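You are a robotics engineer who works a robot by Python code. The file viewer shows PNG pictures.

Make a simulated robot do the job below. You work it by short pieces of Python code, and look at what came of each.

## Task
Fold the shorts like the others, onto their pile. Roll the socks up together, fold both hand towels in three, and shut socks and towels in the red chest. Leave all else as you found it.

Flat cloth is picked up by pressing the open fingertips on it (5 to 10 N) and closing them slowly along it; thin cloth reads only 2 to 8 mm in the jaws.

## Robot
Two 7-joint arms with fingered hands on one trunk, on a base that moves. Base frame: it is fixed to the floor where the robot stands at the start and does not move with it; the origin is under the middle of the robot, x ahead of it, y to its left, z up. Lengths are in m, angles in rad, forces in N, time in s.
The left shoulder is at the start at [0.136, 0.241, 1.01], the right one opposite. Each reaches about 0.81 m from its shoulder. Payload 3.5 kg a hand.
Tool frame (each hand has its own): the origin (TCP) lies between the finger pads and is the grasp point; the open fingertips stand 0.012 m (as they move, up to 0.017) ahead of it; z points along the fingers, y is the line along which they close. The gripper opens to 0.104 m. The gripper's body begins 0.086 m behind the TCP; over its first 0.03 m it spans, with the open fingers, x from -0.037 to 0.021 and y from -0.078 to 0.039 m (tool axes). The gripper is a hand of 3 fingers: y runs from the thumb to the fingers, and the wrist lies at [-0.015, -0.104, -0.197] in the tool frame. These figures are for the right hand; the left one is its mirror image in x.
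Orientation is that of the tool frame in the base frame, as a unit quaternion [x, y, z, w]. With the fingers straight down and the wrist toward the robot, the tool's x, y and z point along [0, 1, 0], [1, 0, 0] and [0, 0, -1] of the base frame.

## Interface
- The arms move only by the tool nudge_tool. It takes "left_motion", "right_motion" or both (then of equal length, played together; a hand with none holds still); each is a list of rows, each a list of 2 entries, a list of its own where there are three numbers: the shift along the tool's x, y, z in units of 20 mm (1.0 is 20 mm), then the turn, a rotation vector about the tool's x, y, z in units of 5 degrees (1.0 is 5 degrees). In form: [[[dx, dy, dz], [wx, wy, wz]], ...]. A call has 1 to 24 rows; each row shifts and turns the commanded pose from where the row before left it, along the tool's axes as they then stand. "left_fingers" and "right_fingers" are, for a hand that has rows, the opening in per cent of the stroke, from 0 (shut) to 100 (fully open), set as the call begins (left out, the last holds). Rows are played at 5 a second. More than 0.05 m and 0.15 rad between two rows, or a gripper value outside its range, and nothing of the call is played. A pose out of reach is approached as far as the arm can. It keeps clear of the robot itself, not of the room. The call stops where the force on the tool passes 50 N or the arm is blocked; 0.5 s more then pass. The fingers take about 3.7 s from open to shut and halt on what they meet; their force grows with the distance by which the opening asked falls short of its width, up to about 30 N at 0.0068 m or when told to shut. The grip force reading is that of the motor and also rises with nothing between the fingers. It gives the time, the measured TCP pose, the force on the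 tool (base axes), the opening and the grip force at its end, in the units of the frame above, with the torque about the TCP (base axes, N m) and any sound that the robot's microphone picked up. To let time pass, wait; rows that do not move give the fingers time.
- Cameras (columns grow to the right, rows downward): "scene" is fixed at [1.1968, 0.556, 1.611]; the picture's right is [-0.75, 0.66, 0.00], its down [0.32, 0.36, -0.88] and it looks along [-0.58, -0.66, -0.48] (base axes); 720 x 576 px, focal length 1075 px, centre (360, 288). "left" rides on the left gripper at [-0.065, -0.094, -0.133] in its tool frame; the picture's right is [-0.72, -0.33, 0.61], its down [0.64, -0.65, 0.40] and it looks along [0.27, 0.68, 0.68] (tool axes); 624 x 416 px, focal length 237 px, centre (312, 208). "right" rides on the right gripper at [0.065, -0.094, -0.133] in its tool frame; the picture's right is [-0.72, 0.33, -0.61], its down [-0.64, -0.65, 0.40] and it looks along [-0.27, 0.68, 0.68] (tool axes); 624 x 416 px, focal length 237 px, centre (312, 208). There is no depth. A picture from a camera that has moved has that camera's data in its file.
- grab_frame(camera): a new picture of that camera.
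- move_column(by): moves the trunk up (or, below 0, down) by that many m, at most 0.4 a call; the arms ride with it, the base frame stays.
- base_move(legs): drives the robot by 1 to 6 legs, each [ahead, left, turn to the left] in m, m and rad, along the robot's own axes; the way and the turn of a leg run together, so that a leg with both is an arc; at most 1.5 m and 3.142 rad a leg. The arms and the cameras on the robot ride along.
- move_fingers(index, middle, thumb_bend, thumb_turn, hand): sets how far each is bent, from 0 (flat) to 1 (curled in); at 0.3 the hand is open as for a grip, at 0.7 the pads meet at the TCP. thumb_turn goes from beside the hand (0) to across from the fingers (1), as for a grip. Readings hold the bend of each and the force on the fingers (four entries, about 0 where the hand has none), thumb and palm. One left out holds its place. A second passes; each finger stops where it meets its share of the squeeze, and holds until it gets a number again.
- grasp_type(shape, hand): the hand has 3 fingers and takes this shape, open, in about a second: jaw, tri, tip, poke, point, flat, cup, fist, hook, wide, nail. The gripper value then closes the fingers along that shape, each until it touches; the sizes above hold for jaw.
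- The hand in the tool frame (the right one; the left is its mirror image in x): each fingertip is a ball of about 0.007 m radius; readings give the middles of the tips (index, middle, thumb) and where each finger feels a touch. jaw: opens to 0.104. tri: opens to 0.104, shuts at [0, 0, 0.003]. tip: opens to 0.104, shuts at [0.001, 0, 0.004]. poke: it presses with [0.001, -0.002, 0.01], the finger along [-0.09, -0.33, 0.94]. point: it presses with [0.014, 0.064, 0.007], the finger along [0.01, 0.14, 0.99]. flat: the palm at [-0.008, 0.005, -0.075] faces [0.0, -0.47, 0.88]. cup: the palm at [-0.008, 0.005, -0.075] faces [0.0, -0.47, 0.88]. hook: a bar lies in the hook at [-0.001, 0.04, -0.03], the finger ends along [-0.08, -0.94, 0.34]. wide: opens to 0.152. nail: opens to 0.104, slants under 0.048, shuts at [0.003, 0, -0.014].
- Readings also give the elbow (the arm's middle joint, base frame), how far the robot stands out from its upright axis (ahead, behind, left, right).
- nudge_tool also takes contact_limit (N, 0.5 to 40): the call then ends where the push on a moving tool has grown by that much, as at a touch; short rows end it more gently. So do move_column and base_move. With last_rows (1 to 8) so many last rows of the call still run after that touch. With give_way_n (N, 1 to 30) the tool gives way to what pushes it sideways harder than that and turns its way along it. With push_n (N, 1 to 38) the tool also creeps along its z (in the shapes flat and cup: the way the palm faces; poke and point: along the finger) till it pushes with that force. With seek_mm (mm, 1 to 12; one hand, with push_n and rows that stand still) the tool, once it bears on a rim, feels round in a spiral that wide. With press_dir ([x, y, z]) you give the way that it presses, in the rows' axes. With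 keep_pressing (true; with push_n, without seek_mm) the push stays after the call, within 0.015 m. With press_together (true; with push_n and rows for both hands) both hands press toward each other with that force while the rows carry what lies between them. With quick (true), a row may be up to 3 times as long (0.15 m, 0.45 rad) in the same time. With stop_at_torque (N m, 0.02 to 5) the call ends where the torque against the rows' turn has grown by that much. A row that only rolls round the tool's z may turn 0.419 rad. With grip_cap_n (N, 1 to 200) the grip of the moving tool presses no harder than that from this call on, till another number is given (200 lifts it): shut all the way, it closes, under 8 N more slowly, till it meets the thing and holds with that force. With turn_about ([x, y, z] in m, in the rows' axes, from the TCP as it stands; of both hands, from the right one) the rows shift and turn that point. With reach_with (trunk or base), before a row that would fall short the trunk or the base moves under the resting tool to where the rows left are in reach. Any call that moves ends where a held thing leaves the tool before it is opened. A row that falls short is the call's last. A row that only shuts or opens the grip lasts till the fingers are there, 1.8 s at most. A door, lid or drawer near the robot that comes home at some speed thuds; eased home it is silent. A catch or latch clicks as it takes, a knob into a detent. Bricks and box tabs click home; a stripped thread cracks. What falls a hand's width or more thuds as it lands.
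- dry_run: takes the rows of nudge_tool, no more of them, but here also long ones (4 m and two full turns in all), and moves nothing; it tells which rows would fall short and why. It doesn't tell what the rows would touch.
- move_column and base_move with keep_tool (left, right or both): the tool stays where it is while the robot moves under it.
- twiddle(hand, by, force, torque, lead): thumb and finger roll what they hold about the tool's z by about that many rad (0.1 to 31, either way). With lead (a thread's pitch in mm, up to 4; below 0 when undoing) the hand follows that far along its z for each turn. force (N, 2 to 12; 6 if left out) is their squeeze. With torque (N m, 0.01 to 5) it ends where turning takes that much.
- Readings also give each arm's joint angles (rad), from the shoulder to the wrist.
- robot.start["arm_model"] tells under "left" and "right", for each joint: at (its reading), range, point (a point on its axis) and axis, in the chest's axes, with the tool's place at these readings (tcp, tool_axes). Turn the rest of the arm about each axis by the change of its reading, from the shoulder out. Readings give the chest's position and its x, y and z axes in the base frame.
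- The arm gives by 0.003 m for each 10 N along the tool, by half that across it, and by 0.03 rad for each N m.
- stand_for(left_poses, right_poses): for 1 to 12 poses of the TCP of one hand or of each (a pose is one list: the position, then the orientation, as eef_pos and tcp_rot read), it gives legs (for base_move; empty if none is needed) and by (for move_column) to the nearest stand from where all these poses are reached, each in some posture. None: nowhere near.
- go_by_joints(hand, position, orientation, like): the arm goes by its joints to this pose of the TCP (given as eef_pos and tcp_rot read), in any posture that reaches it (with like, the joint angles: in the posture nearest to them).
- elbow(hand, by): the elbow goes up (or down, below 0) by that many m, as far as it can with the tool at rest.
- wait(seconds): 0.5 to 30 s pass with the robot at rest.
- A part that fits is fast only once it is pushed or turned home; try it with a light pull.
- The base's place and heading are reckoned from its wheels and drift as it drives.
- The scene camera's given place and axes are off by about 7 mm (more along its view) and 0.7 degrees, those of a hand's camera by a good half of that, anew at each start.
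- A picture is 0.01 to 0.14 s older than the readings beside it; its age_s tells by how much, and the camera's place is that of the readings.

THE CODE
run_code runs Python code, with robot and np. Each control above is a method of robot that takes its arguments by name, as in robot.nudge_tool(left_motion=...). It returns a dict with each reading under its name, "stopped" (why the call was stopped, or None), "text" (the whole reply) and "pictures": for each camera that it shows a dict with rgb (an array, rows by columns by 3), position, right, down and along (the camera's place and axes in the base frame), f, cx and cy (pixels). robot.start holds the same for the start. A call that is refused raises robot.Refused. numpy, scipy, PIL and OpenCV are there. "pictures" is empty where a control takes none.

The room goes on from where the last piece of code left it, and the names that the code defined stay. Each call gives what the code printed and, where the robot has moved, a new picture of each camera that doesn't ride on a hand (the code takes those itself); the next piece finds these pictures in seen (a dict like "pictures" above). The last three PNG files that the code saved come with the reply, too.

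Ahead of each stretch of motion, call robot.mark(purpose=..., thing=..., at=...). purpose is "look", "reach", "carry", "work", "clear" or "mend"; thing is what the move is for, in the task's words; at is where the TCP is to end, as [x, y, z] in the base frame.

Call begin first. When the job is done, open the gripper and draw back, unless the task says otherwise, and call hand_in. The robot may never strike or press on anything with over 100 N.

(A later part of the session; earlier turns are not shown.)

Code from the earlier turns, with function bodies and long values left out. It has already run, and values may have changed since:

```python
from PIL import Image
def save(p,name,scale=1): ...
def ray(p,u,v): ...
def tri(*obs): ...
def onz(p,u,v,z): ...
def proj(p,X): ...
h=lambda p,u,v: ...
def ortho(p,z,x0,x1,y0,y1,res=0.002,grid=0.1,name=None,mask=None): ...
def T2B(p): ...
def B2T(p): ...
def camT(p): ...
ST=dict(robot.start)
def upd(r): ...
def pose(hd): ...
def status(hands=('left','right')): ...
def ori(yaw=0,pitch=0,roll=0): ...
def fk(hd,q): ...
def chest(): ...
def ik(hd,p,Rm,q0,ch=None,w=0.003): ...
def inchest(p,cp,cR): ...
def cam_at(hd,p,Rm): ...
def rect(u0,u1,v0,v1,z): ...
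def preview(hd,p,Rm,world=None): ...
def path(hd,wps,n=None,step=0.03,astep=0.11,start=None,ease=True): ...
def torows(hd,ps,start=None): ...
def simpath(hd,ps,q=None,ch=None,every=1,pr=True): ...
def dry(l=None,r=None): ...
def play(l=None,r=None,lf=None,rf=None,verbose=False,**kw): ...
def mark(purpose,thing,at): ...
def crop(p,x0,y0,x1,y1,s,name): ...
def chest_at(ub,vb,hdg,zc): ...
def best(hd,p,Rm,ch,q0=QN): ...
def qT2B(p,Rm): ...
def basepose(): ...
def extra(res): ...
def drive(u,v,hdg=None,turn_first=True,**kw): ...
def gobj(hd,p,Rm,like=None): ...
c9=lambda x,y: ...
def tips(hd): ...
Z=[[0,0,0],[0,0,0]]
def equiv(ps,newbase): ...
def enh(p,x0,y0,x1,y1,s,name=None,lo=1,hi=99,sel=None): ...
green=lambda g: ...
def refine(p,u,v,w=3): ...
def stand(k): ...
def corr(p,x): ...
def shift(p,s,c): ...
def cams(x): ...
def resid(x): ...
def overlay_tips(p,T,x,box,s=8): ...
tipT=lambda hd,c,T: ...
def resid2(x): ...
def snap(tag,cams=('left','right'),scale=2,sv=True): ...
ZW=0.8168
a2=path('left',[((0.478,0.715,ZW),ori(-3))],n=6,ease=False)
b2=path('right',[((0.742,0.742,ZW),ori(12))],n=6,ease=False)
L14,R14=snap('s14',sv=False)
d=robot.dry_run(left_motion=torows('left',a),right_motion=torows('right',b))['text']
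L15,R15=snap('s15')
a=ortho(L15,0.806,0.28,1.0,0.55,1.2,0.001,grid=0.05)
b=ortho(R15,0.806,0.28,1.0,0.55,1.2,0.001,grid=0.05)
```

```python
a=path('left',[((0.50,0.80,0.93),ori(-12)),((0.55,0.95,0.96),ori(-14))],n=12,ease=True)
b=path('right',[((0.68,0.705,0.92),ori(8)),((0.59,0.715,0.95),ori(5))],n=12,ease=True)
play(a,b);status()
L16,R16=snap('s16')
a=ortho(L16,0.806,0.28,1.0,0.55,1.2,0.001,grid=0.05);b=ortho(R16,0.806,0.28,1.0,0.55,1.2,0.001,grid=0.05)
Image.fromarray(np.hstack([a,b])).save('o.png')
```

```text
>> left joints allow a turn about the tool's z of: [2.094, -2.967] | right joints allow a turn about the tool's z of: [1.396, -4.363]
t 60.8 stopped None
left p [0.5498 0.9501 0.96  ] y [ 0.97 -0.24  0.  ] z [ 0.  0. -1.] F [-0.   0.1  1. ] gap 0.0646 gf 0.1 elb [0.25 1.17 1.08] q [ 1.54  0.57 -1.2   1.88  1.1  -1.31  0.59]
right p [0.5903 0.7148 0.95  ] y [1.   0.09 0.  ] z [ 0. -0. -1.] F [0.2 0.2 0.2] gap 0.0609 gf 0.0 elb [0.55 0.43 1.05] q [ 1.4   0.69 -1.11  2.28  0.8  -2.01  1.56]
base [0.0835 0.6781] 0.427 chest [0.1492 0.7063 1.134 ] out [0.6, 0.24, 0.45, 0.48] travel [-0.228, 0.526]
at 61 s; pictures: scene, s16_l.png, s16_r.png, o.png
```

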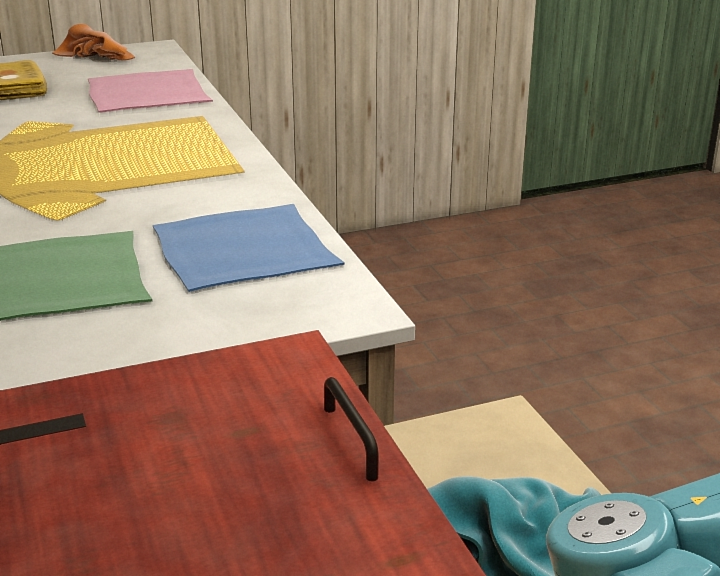

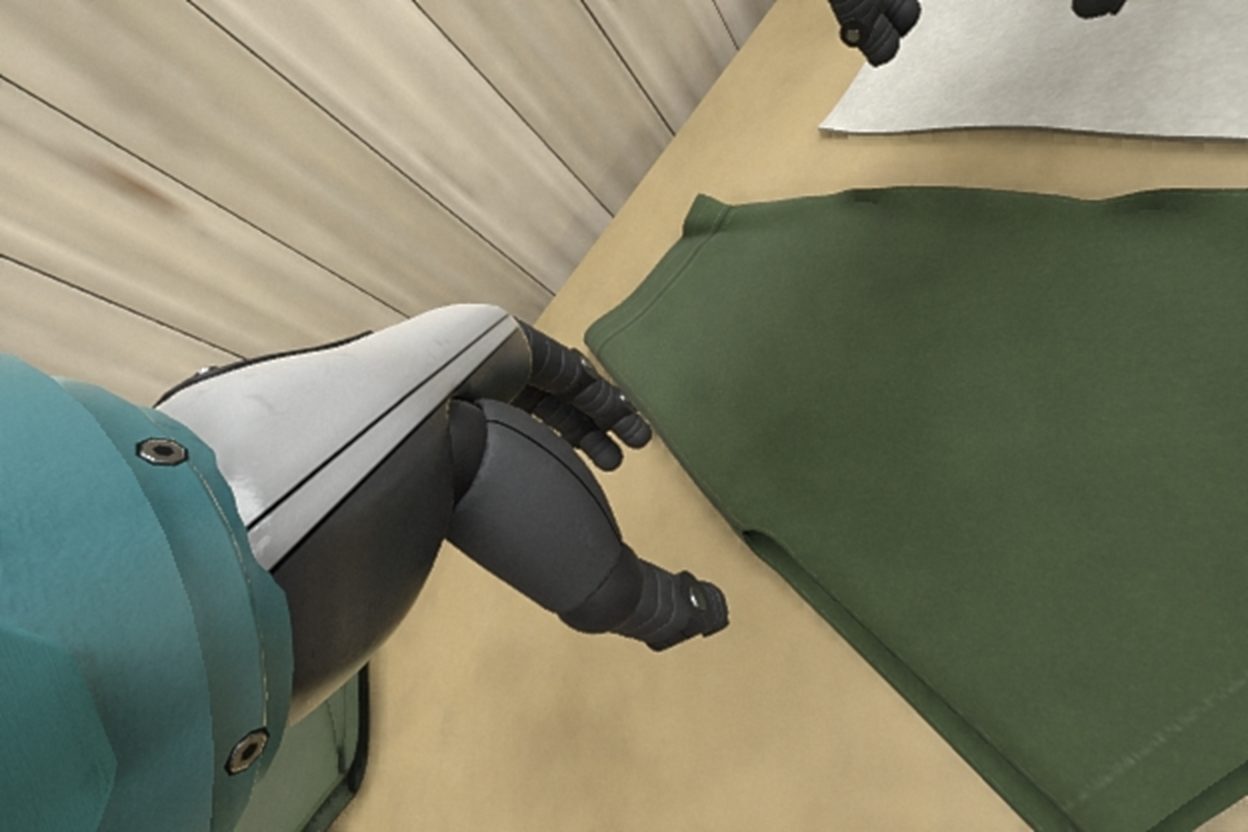

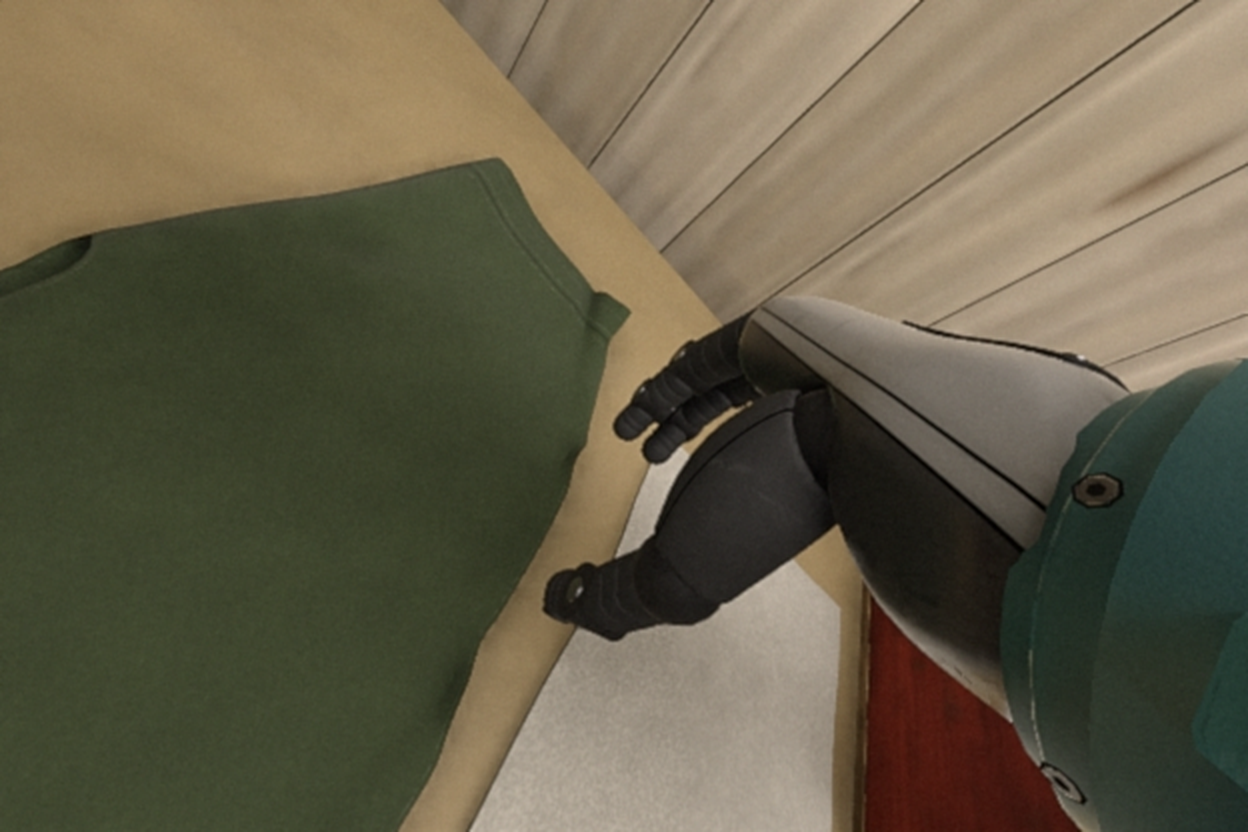

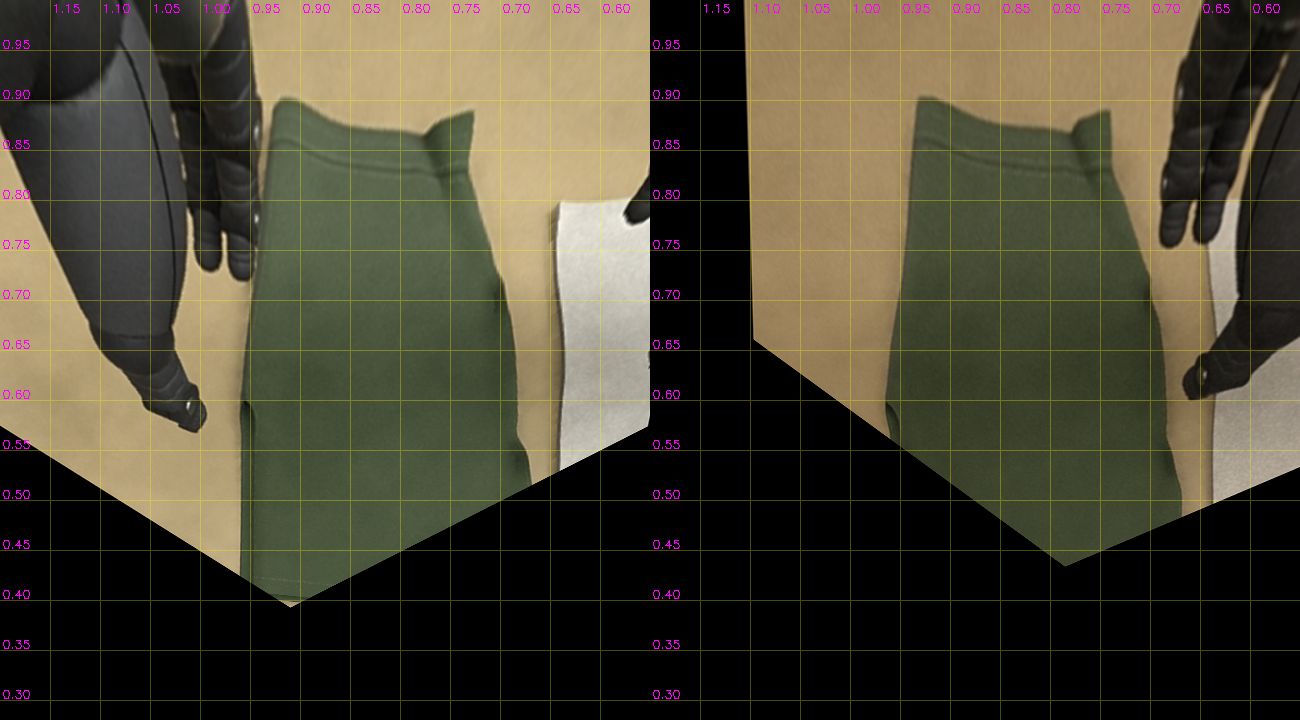

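```python
def press(hands,n=7,rows=5):
    kw={h_+'_motion':[Z]*rows for h_ in hands}
    res=upd(robot.nudge_tool(push_n=n,**kw));extra(res);return res
def pinch(shift,n=7,rows=10,mv=7):
    """shift: {hand: total shift along tool y in m while closing}"""
    kw={}
    for h_,s in shift.items():
        kw[h_+'_motion']=[[[0,s/0.02/mv,0],[0,0,0]]]*mv+[Z]*(rows-mv);kw[h_+'_fingers']=0
    res=upd(robot.nudge_tool(push_n=n,**kw));extra(res);return res
a=path('left',[((0.612,0.936,0.87),ori(-10)),((0.617,0.935,0.826),ori(-10))],n=8)
b=path('right',[((0.601,0.721,0.87),ori(2)),((0.602,0.722,0.826),ori(2))],n=8)
d=robot.dry_run(left_motion=torows('left',a),right_motion=torows('right',b))['text'];print(d)
if d.startswith('every'):
    mark('reach','shorts',(0.617,0.935,0.816))
    play(a,b);press(('left','right'),8,6);status()
    mark('work','shorts',(0.617,0.935,0.816))
    pinch({'left':0,'right':0},8,rows=13);status()
    L17,R17=snap('s17')
```

```text
every row is in reach
left fingertips at the last pose, as now bent (base frame): [[0.924, 0.649, 0.821], [0.933, 0.664, 0.821], [0.86, 0.694, 0.823]]
right fingertips at the last pose, as now bent (base frame): [[0.847, 0.473, 0.822], [0.843, 0.456, 0.822], [0.772, 0.49, 0.823]]
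>> left joints allow a turn about the tool's z of: [1.222, -1.92] | right joints allow a turn about the tool's z of: [1.396, -4.363]
>> left joints allow a turn about the tool's z of: [1.222, -1.92] | right joints allow a turn about the tool's z of: [1.396, -4.363]
t 64.6 stopped None
left p [0.6163 0.9327 0.816 ] y [ 0.98 -0.18  0.  ] z [ 0. -0. -1.] F [ 0.5 -2.3  5.3] gap 0.0649 gf 0.0 elb [0.28 1.12 1.01] q [ 1.33  0.36 -1.33  1.5   0.84 -1.04  0.56]
right p [0.6019 0.7226 0.8155] y [1.   0.03 0.01] z [ 0.01  0.01 -1.  ] F [-0.1 -0.4  8.5] gap 0.0626 gf 0.0 elb [0.54 0.43 1.01] q [ 1.26  0.71 -1.43  2.13  0.5  -1.72  1.72]
base [0.0835 0.6781] 0.427 chest [0.1487 0.7061 1.1334] out [0.66, 0.24, 0.39, 0.48] travel [-0.228, 0.526]
>> left joints allow a turn about the tool's z of: [1.222, -1.92] | right joints allow a turn about the tool's z of: [1.396, -4.363]
t 72.2 stopped None
left p [0.6168 0.9326 0.815 ] y [ 0.98 -0.18  0.01] z [ 0.01 -0.   -1.  ] F [-0.5 -1.7  8.3] gap 0.0636 gf 0.1 elb [0.28 1.12 1.01] q [ 1.33  0.36 -1.33  1.5   0.83 -1.04  0.56]
right p [0.6026 0.723  0.8169] y [1.   0.03 0.  ] z [ 0.    0.01 -1.  ] F [2.  0.2 8.3] gap 0.0 gf 29.9 elb [0.54 0.43 1.01] q [ 1.26  0.71 -1.42  2.13  0.51 -1.72  1.72]
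base [0.0835 0.6781] 0.427 chest [0.1486 0.706  1.1334] out [0.66, 0.24, 0.39, 0.48] travel [-0.228, 0.526]
at 72 s; pictures: scene, s17_l.png, s17_r.png
```

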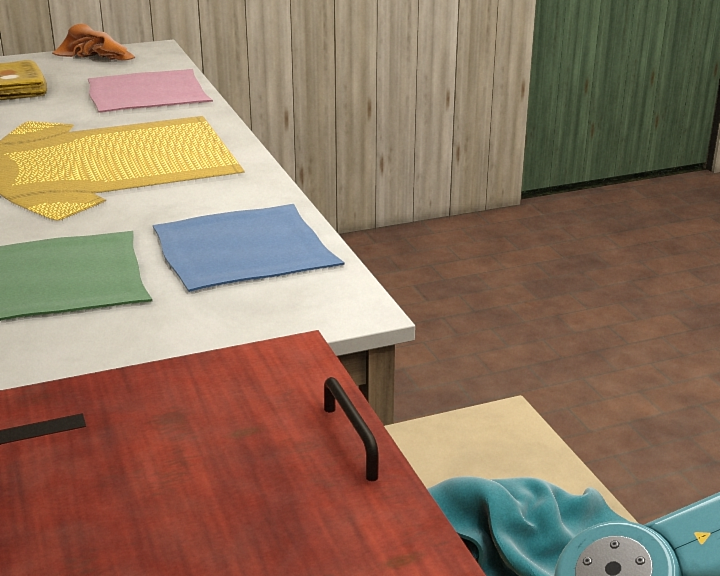

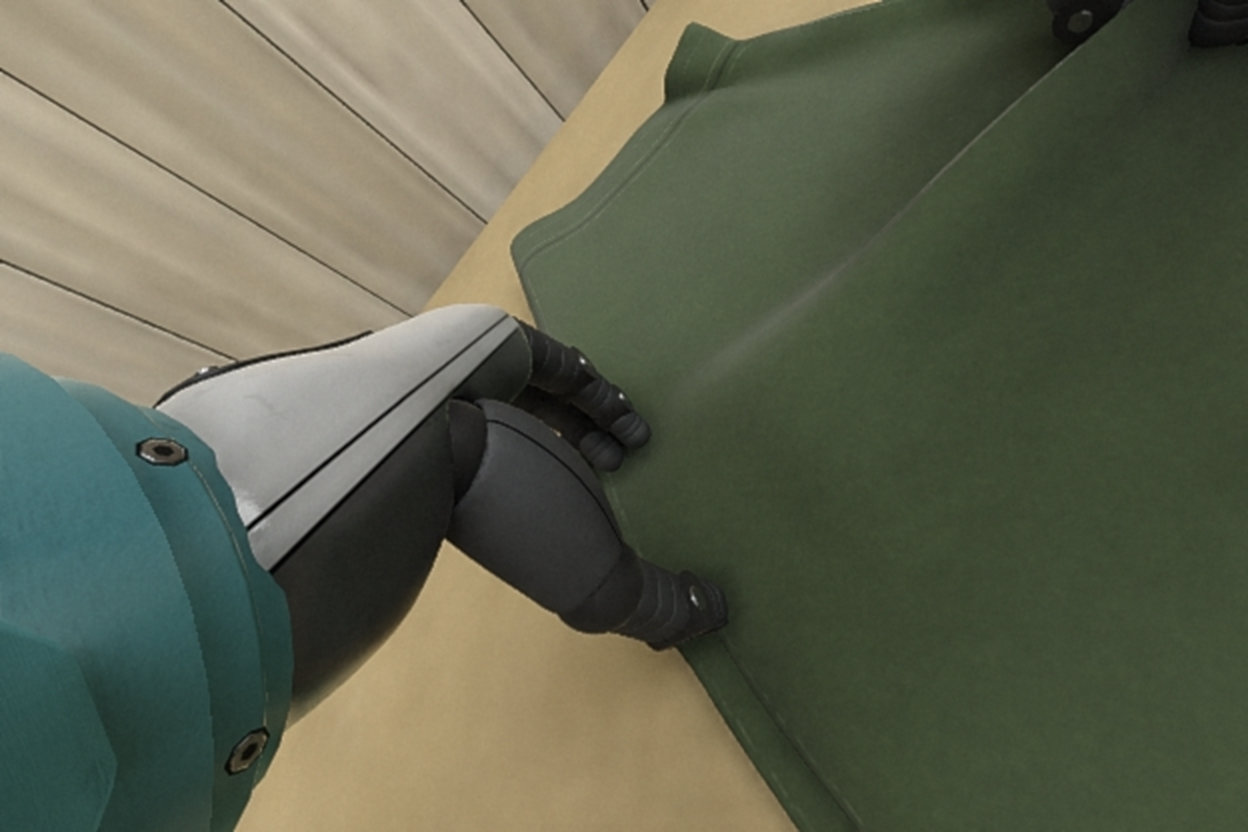

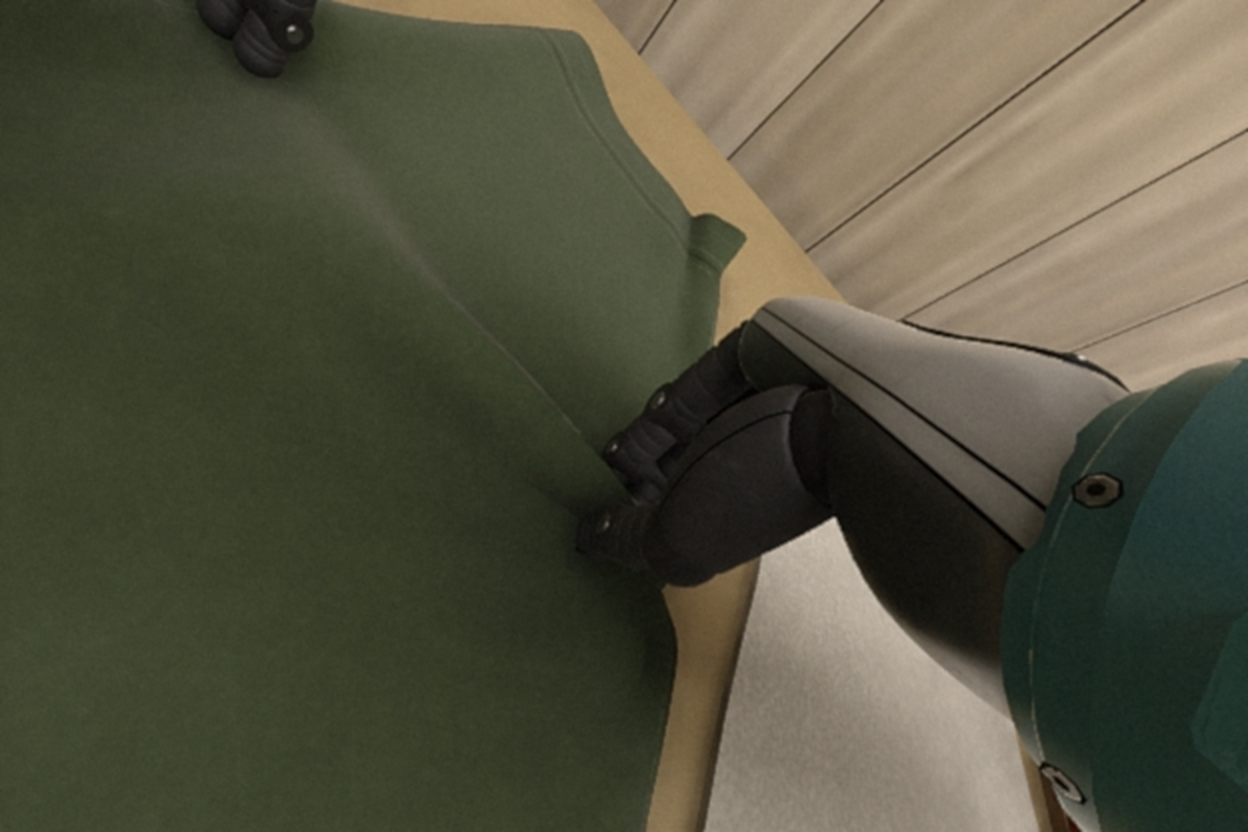

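```python
for k,v in ST.items():
    if k not in('arm_model',): print(k,v)
```

```text
stopped None
text t: 0.0
left_eef_pos: [0.5508, 0.0631, 1.1782]
left_tcp_rot: [0.707, 0.707, 0.001, -0.001]
left_ft_force: [0.0, 0.0, 0.0]
left_wrist_torque: [0.0, 0.0, 0.0]
left_finger_gap: 0.1037
left_grasp_force: 0.0
left_shape: jaw
left_bend: [0.3, 0.3, 0.3, 0.97]
left_finger forces: [0.1, 0.1, 0.1, 0.1, 0.1, 0.1]
left_fingertips: [[-0.0062, 0.0582, 0.0031], [0.011, 0.0596, 0.0037], [0.0, -0.0588, 0.0024]]
left_joint angles: [2.707, 0.262, -1.464, 1.237, 1.669, -1.761, 0.991]
left_elbow: [0.341, 0.291, 1.228]
right_eef_pos: [0.4207, -0.3202, 1.1896]
right_tcp_rot: [0.708, 0.707, 0.0, 0.001]
right_ft_force: [0.0, 0.0, 0.0]
right_wrist_torque: [0.0, 0.0, 0.0]
right_finger_gap: 0.1037
right_grasp_force: 0.0
right_shape: jaw
right_bend: [0.3, 0.3, 0.3, 0.97]
right_finger forces: [0.1, 0.1, 0.0, 0.0, 0.0, 0.1]
right_fingertips: [[0.0062, 0.0581, 0.0029], [-0.0107, 0.0595, 0.004], [0.0001, -0.059, 0.0029]]
right_joint angles: [2.902, 1.023, -1.4, 1.695, -1.312, 2.011, -2.396]
right_elbow: [0.23, -0.483, 1.165]
trunk travel left (down, up): [-0.111, 0.643]
robot x, y, heading: [0.0009, 0.0004, -0.002]
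stands out: [0.63, 0.24, 0.36, 0.55]
chest position: [0.1173, 0.0, 1.0169]
chest axes: [[0.9455, 0.0, -0.3257], [0.0, 1.0, 0.0], [0.3257, 0.0, 0.9455]]
t 72.2
left_eef_pos [0.8939, 0.6717, 0.815]
left_tcp_rot [0.866, 0.501, 0.001, 0.003]
left_ft_force [-1.0, -1.4, 8.3]
left_wrist_torque [-0.03, -0.23, -0.05]
left_finger_gap 0.0636
left_grasp_force 0.1
left_shape jaw
left_bend [0.46, 0.46, 0.45, 1.0]
left_finger forces [0.1, 0.0, 0.1, 0.0, 0.0, 0.0]
left_fingertips [[-0.0059, 0.0374, 0.0039], [0.0103, 0.0376, 0.0032], [0.0004, -0.0393, 0.0035]]
left_joint angles [1.326, 0.36, -1.333, 1.497, 0.829, -1.037, 0.564]
left_elbow [0.638, 0.958, 1.011]
right_eef_pos [0.8102, 0.479, 0.8169]
right_tcp_rot [0.808, 0.588, 0.004, 0.0]
right_ft_force [1.9, -0.5, 8.3]
right_wrist_torque [-0.06, -0.04, -0.06]
right_finger_gap 0.0
right_grasp_force 29.9
right_shape jaw
right_bend [0.71, 0.7, 0.65, 1.0]
right_finger forces [0.0, 0.0, 0.0, 0.0, 0.0, 0.0]
right_fingertips [[0.0064, 0.0033, 0.0039], [-0.0102, 0.0046, 0.0049], [-0.0008, -0.0151, 0.0031]]
right_joint angles [1.262, 0.707, -1.422, 2.126, 0.508, -1.721, 1.716]
right_elbow [0.65, 0.222, 1.014]
trunk travel left (down, up) [-0.228, 0.526]
robot x, y, heading [0.3061, 0.6108, 0.085]
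stands out [0.66, 0.24, 0.39, 0.48]
chest position [0.3768, 0.6153, 1.1334]
chest axes [[0.9781, 0.0799, -0.192], [-0.0814, 0.9967, 0.0], [0.1914, 0.0156, 0.9814]]
pictures {'scene': {'position': array([1.1968, 0.556 , 1.611 ]), 'right': array([-0.754 ,  0.6569,  0.    ]), 'down': array([ 0.317 ,  0.3638, -0.8759]), 'along': array([-0.5754, -0.6604, -0.4826]), 'f': 1074.8, 'cx': 360.0, 'cy': 288.0, 'age_s': 0.03, 'rgb': array([[[156, 141, 118],
        [153, 136, 115],
        [148, 136, 110],
        ...,
        [ 46,  65,  54],
        [ 62,  76,  58],
        [ 74,  84,  63]],

       [[150, 135, 112],
        [151, 136, 112],
        [147, 133, 110],
        ...,
        [112, 140, 132],
        [ 64,  85,  69],
        [ 66,  84,  63]],

       [[145, 131, 107],
        [149, 133, 109],
        [149, 134, 112],
        ...,
        [207, 244, 242],
        [121, 151, 141],
        [ 45,  69,  57]],

       ...,

       [[124,  55,  43],
        [119,  55,  42],
        [118,  56,  44],
        ...,
        [ 28,  39,  34],
        [ 28,  40,  32],
        [ 30,  41,  34]],

       [[127,  60,  47],
        [121,  56,  43],
        [120,  56,  44],
        ...,
        [ 29,  40,  35],
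        [ 27,  37,  30],
        [ 30,  40,  35]],

       [[128,  62,  48],
        [122,  58,  45],
        [119,  55,  44],
        ...,
        [ 28,  37,  33],
        [ 30,  40,  36],
        [ 35,  45,  40]]], shape=(576, 720, 3), dtype=uint8)}, 'right': {'position': array([ 0.3264, -0.2549,  1.3217]), 'right': array([ 0.3246, -0.7184,  0.6152]), 'down': array([-0.6512, -0.6416, -0.4054]), 'along': array([ 0.6859, -0.269 , -0.6761]), 'f': 236.9, 'cx': 312.0, 'cy': 208.0, 'age_s': 0.045, 'rgb': array([[[218, 204, 187],
        [219, 207, 189],
        [221, 206, 189],
        ...,
        [210, 189, 163],
        [211, 191, 163],
        [213, 192, 163]],

       [[222, 209, 190],
        [221, 208, 189],
        [220, 207, 189],
        ...,
        [211, 190, 163],
        [212, 191, 163],
        [210, 189, 162]],

       [[223, 212, 191],
        [222, 210, 191],
        [222, 209, 191],
        ...,
        [211, 190, 163],
        [212, 190, 164],
        [208, 186, 159]],

       ...,

       [[169, 160, 153],
        [163, 155, 147],
        [110, 103,  94],
        ...,
        [ 46,  74,  70],
        [ 45,  73,  69],
        [ 44,  72,  70]],

       [[173, 164, 159],
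        [159, 149, 143],
        [ 97,  88,  81],
        ...,
        [ 46,  72,  70],
        [ 43,  71,  68],
        [ 42,  69,  68]],

       [[170, 163, 156],
        [139, 129, 122],
        [ 81,  72,  64],
        ...,
        [ 45,  74,  72],
        [ 42,  71,  68],
        [ 42,  69,  66]]], shape=(416, 624, 3), dtype=uint8)}, 'left': {'position': array([ 0.4566, -0.0014,  1.3108]), 'right': array([-0.3245, -0.7185, -0.6153]), 'down': array([-0.6536,  0.6405, -0.4032]), 'along': array([ 0.6838,  0.2713, -0.6774]), 'f': 236.9, 'cx': 312.0, 'cy': 208.0, 'age_s': 0.044, 'rgb': array([[[187, 175, 154],
        [183, 171, 150],
        [179, 171, 149],
        ...,
        [ 98,  89,  72],
        [ 98,  88,  70],
        [ 96,  85,  67]],

       [[190, 179, 159],
        [187, 175, 155],
        [184, 174, 153],
        ...,
        [ 98,  87,  70],
        [ 97,  86,  68],
        [ 97,  85,  68]],

       [[192, 182, 161],
        [191, 180, 159],
        [188, 177, 157],
        ...,
        [ 99,  87,  71],
        [ 97,  87,  70],
        [ 97,  88,  69]],

       ...,

       [[ 44,  71,  66],
        [ 48,  74,  68],
        [ 47,  75,  69],
        ...,
        [146, 133, 103],
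        [149, 136, 106],
        [149, 137, 107]],

       [[ 44,  72,  65],
        [ 47,  74,  68],
        [ 47,  76,  69],
        ...,
        [153, 139, 108],
        [153, 140, 109],
        [153, 141, 110]],

       [[ 46,  73,  67],
        [ 47,  73,  67],
        [ 50,  76,  71],
        ...,
        [152, 138, 108],
        [155, 140, 111],
        [154, 140, 110]]], shape=(416, 624, 3), dtype=uint8)}}
left joints allow a turn about the tool's z of [1.222, -1.92]
right joints allow a turn about the tool's z of [1.396, -4.363]
left_mean force [-0.93, -1.35, 8.17]
right_mean force [2.03, 0.44, 8.36]
stopped in row 6 (left hand) the held thing left the tool; the commanded pose is now the measured one
at 72 s; pictures: none, as the robot has not moved
```

```python
res=pinch({'left':0},6,rows=12);status();print(ST['left_fingertips'],ST['left_bend'],ST['left_finger forces'])
L18,R18=snap('s18')
```

```text
>> left joints allow a turn about the tool's z of: [1.222, -1.92]
t 75.0 stopped None
left p [0.6168 0.9326 0.815 ] y [ 0.98 -0.18  0.  ] z [ 0. -0. -1.] F [-0.6 -2.2  5.7] gap 0.0612 gf 0.1 elb [0.28 1.12 1.01] q [ 1.33  0.36 -1.33  1.5   0.83 -1.04  0.56]
right p [0.6027 0.7231 0.8169] y [1.   0.03 0.  ] z [ 0.    0.01 -1.  ] F [1.9 0.  8.6] gap 0.0 gf 30.1 elb [0.54 0.43 1.01] q [ 1.26  0.71 -1.42  2.13  0.51 -1.72  1.72]
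base [0.0835 0.6781] 0.427 chest [0.1488 0.7061 1.1333] out [0.66, 0.24, 0.39, 0.48] travel [-0.228, 0.526]
[[-0.0059, 0.0374, 0.0039], [0.0103, 0.0376, 0.0032], [0.0004, -0.0393, 0.0035]] [0.46, 0.46, 0.47, 1.0] [0.0, 0.1, 0.1, 0.0, 0.1, 0.1]
at 75 s; pictures: scene, s18_l.png, s18_r.png
```

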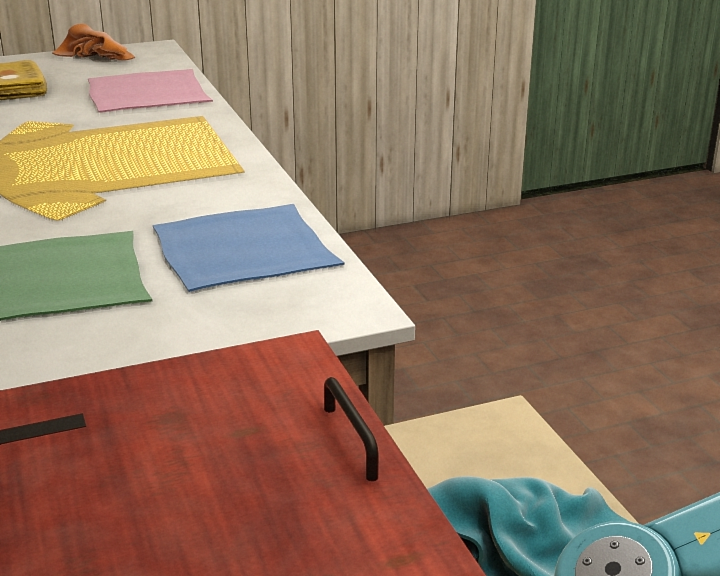

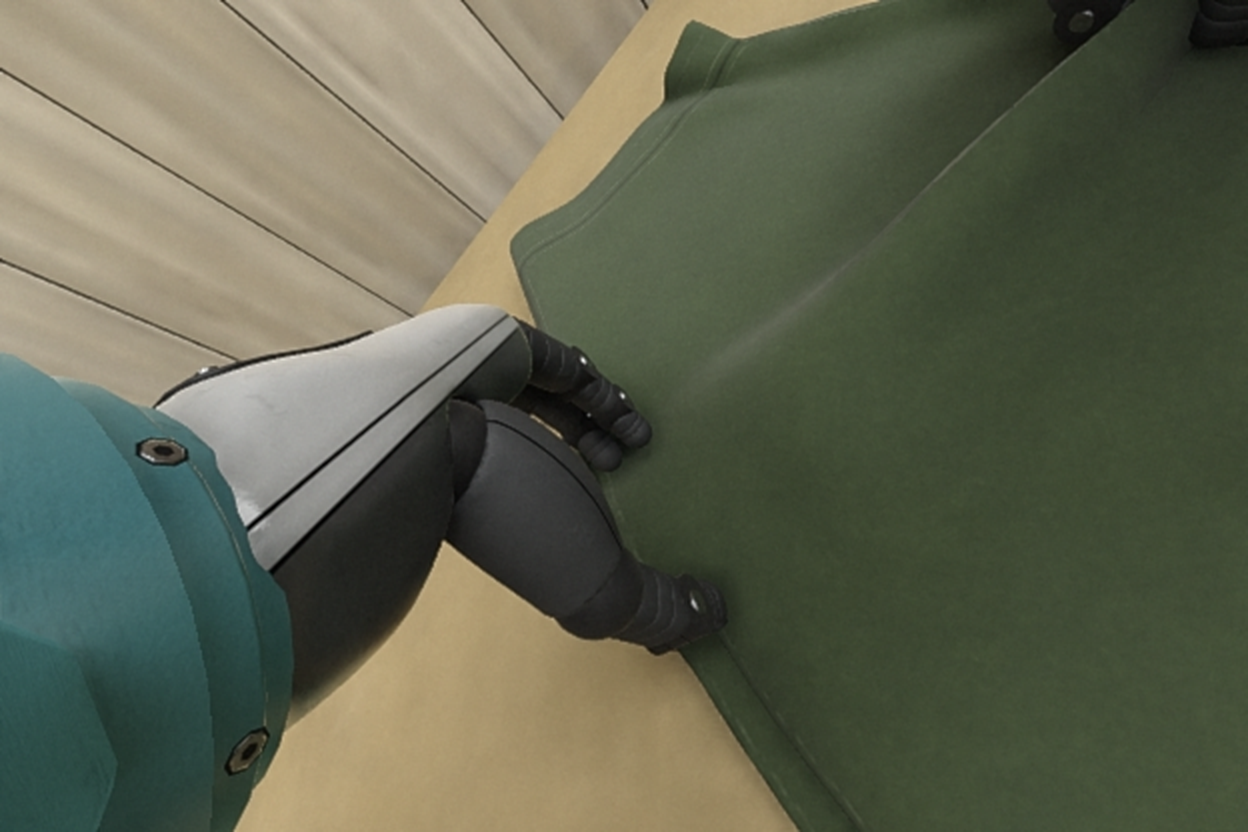

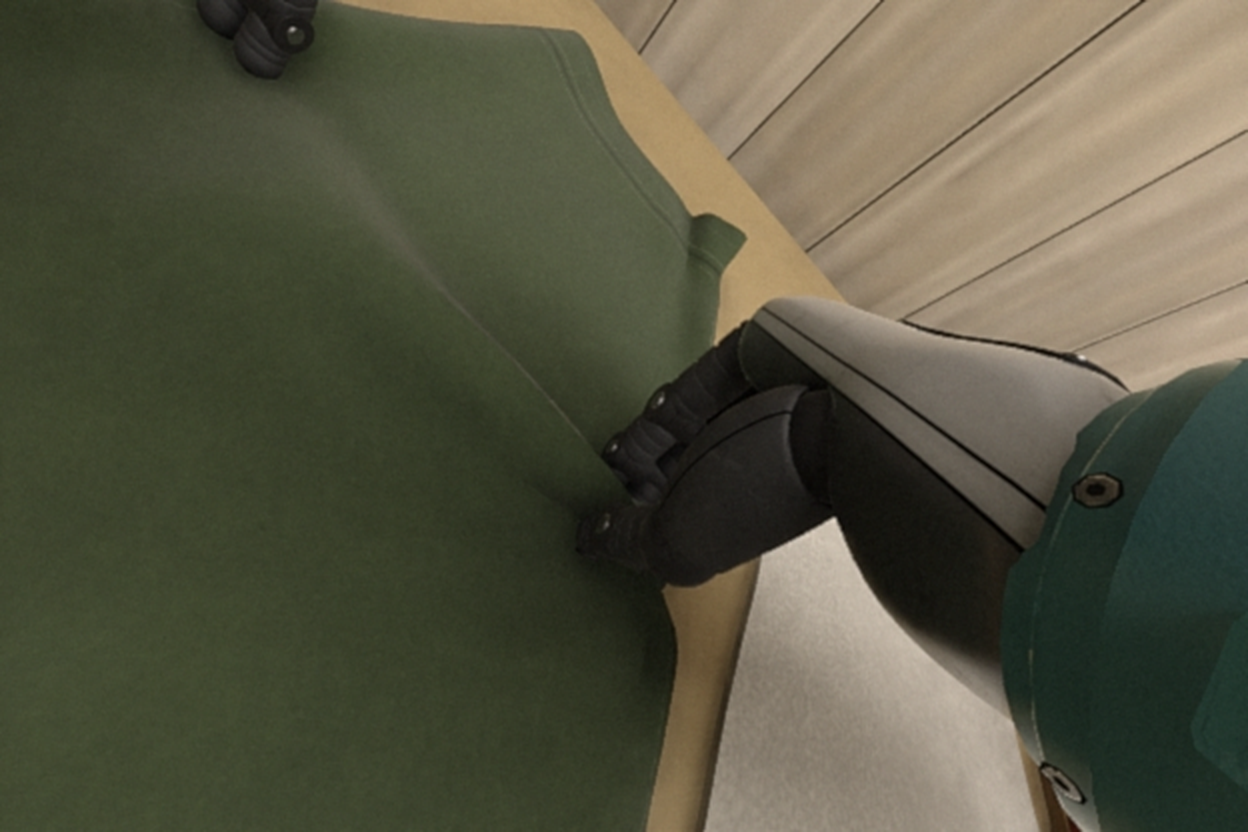

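```python
a=path('left',[((0.618,0.930,0.828),ori(-10)),((0.621,0.911,0.828),ori(-11)),((0.621,0.909,0.821),ori(-11))],n=5,ease=False)
d=robot.dry_run(left_motion=torows('left',a))['text'];print(d)
if d.startswith('every'):
    mark('mend','shorts',(0.621,0.909,0.816))
    play(a,lf=62);status(('left',));press(('left',),6,4);status(('left',))
    pinch({'left':0},6,rows=12);status();print(ST['left_fingertips'],ST['left_bend'],ST['left_finger forces'])
    L19,R19=snap('s19')
```

```text
every row is in reach
left fingertips at the last pose, as now bent (base frame): [[0.92, 0.625, 0.814], [0.929, 0.64, 0.813], [0.857, 0.669, 0.815]]
>> left joints allow a turn about the tool's z of: [1.222, -1.745]
t 76.6 stopped None
left p [0.6204 0.9104 0.8181] y [ 0.98 -0.19 -0.  ] z [-0.01 -0.   -1.  ] F [-0.3  0.3  0.6] gap 0.0632 gf 0.0 elb [0.29 1.1  1.01] q [ 1.33  0.3  -1.33  1.48  0.82 -1.07  0.58]
base [0.0835 0.6781] 0.427 chest [0.1492 0.7065 1.1333] out [0.65, 0.24, 0.37, 0.48] travel [-0.227, 0.527]
>> left joints allow a turn about the tool's z of: [1.222, -1.745]
t 77.9 stopped None
left p [0.6207 0.9105 0.8147] y [ 0.98 -0.19 -0.  ] z [-0. -0. -1.] F [-0.3  0.9  6.2] gap 0.0666 gf 0.0 elb [0.29 1.1  1.01] q [ 1.32  0.3  -1.33  1.47  0.81 -1.06  0.58]
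base [0.0834 0.6782] 0.427 chest [0.1488 0.7063 1.1334] out [0.65, 0.24, 0.37, 0.48] travel [-0.227, 0.527]
>> left joints allow a turn about the tool's z of: [1.222, -1.745]
t 83.3 stopped None
left p [0.6211 0.9094 0.8173] y [ 0.98 -0.19 -0.  ] z [-0. -0. -1.] F [-0.5 -1.6  6.3] gap 0.0 gf 30.2 elb [0.29 1.1  1.01] q [ 1.33  0.3  -1.33  1.47  0.82 -1.07  0.58]
right p [0.6024 0.723  0.8169] y [1.   0.03 0.  ] z [ 0.    0.01 -1.  ] F [ 1.2 -0.2  8.5] gap 0.0 gf 29.5 elb [0.54 0.43 1.01] q [ 1.26  0.71 -1.42  2.13  0.51 -1.72  1.72]
base [0.0834 0.6782] 0.427 chest [0.1487 0.7062 1.1334] out [0.63, 0.24, 0.37, 0.48] travel [-0.227, 0.527]
[[-0.0062, 0.002, 0.0042], [0.0112, 0.0018, 0.0052], [0.0005, -0.0162, 0.0039]] [0.7, 0.71, 0.65, 1.0] [0.0, 0.0, 0.0, 0.1, 0.0, 0.0]
at 84 s; pictures: scene, s19_l.png, s19_r.png
```

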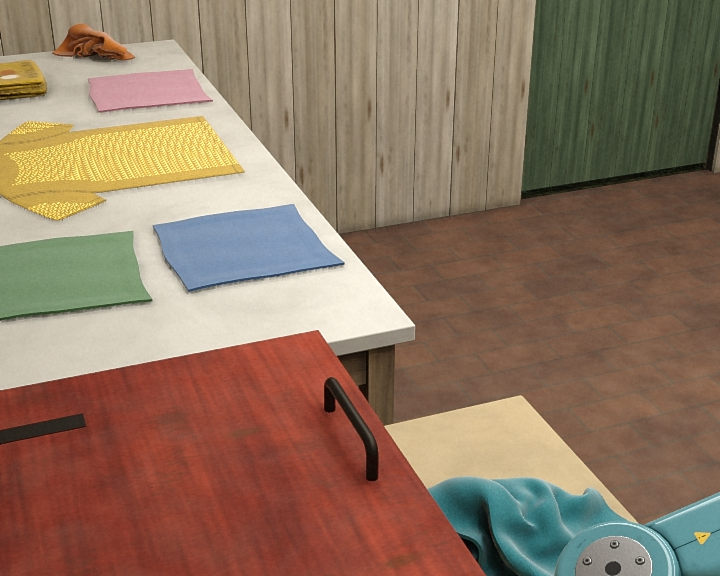

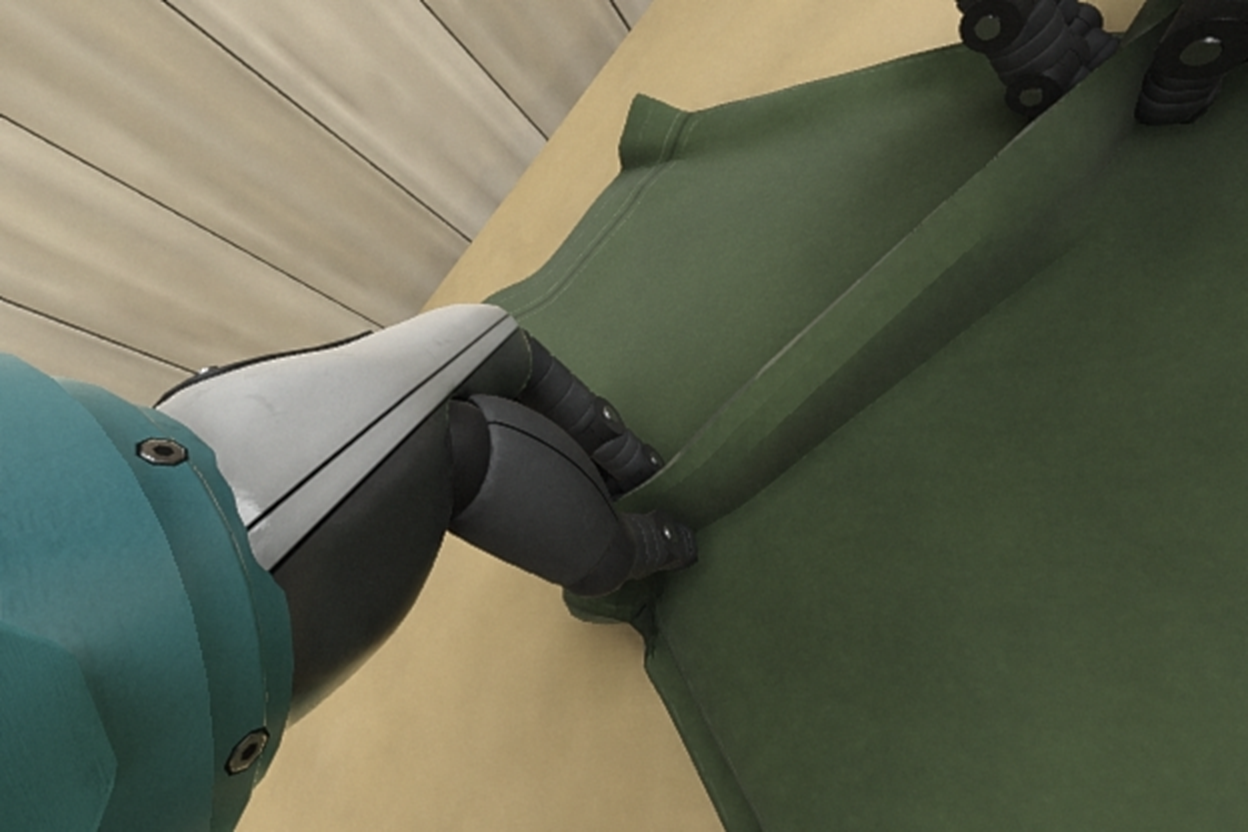

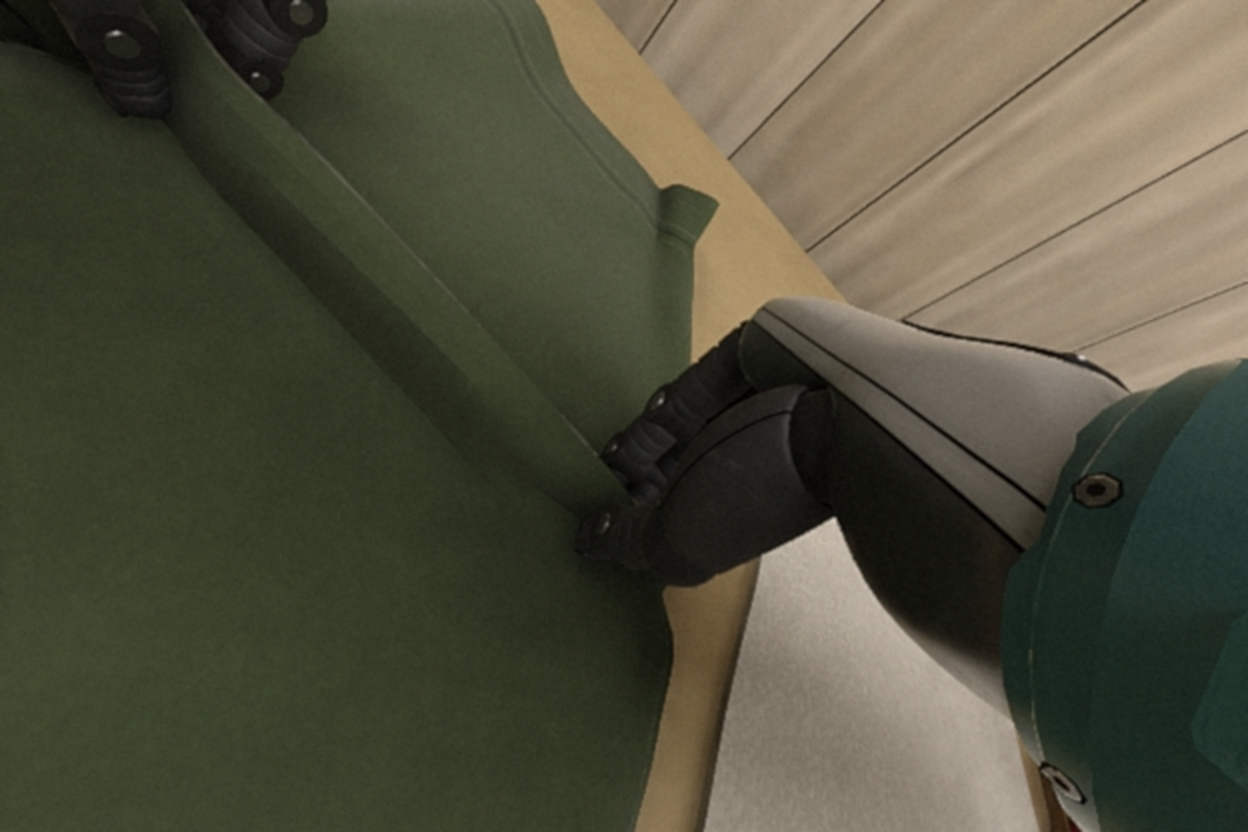

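```python
pL,RL=pose('left');pR,RR_=pose('right')
mark('carry','shorts',(1.0,1.62,1.08))
a=path('left',[(pL+[0.004,0.002,0.09],ori(-11,10))],n=7);b=path('right',[(pR+[0.004,0,0.09],ori(2,10))],n=7)
play(a,b);status()
L20,R20=snap('s20')
```

```text
>> left joints allow a turn about the tool's z of: [1.745, -2.269] | right joints allow a turn about the tool's z of: [1.047, -4.712]
t 85.4 stopped None
left p [0.6249 0.9119 0.9043] y [ 0.97 -0.19  0.17] z [ 0.17 -0.03 -0.99] F [-0.5 -1.1 -0.1] gap 0.0 gf 29.7 elb [0.28 1.13 1.03] q [ 1.38  0.39 -1.23  1.69  0.76 -1.11  0.66]
right p [0.6059 0.7224 0.9026] y [0.99 0.03 0.16] z [ 0.16 -0.   -0.99] F [-0.1  0.9 -1.5] gap 0.0 gf 29.7 elb [0.55 0.44 1.04] q [ 1.4   0.68 -1.37  2.27  0.52 -1.95  1.71]
base [0.0834 0.6782] 0.427 chest [0.1497 0.7064 1.1333] out [0.63, 0.24, 0.4, 0.48] travel [-0.227, 0.527]
at 85 s; pictures: scene, s20_l.png, s20_r.png
```

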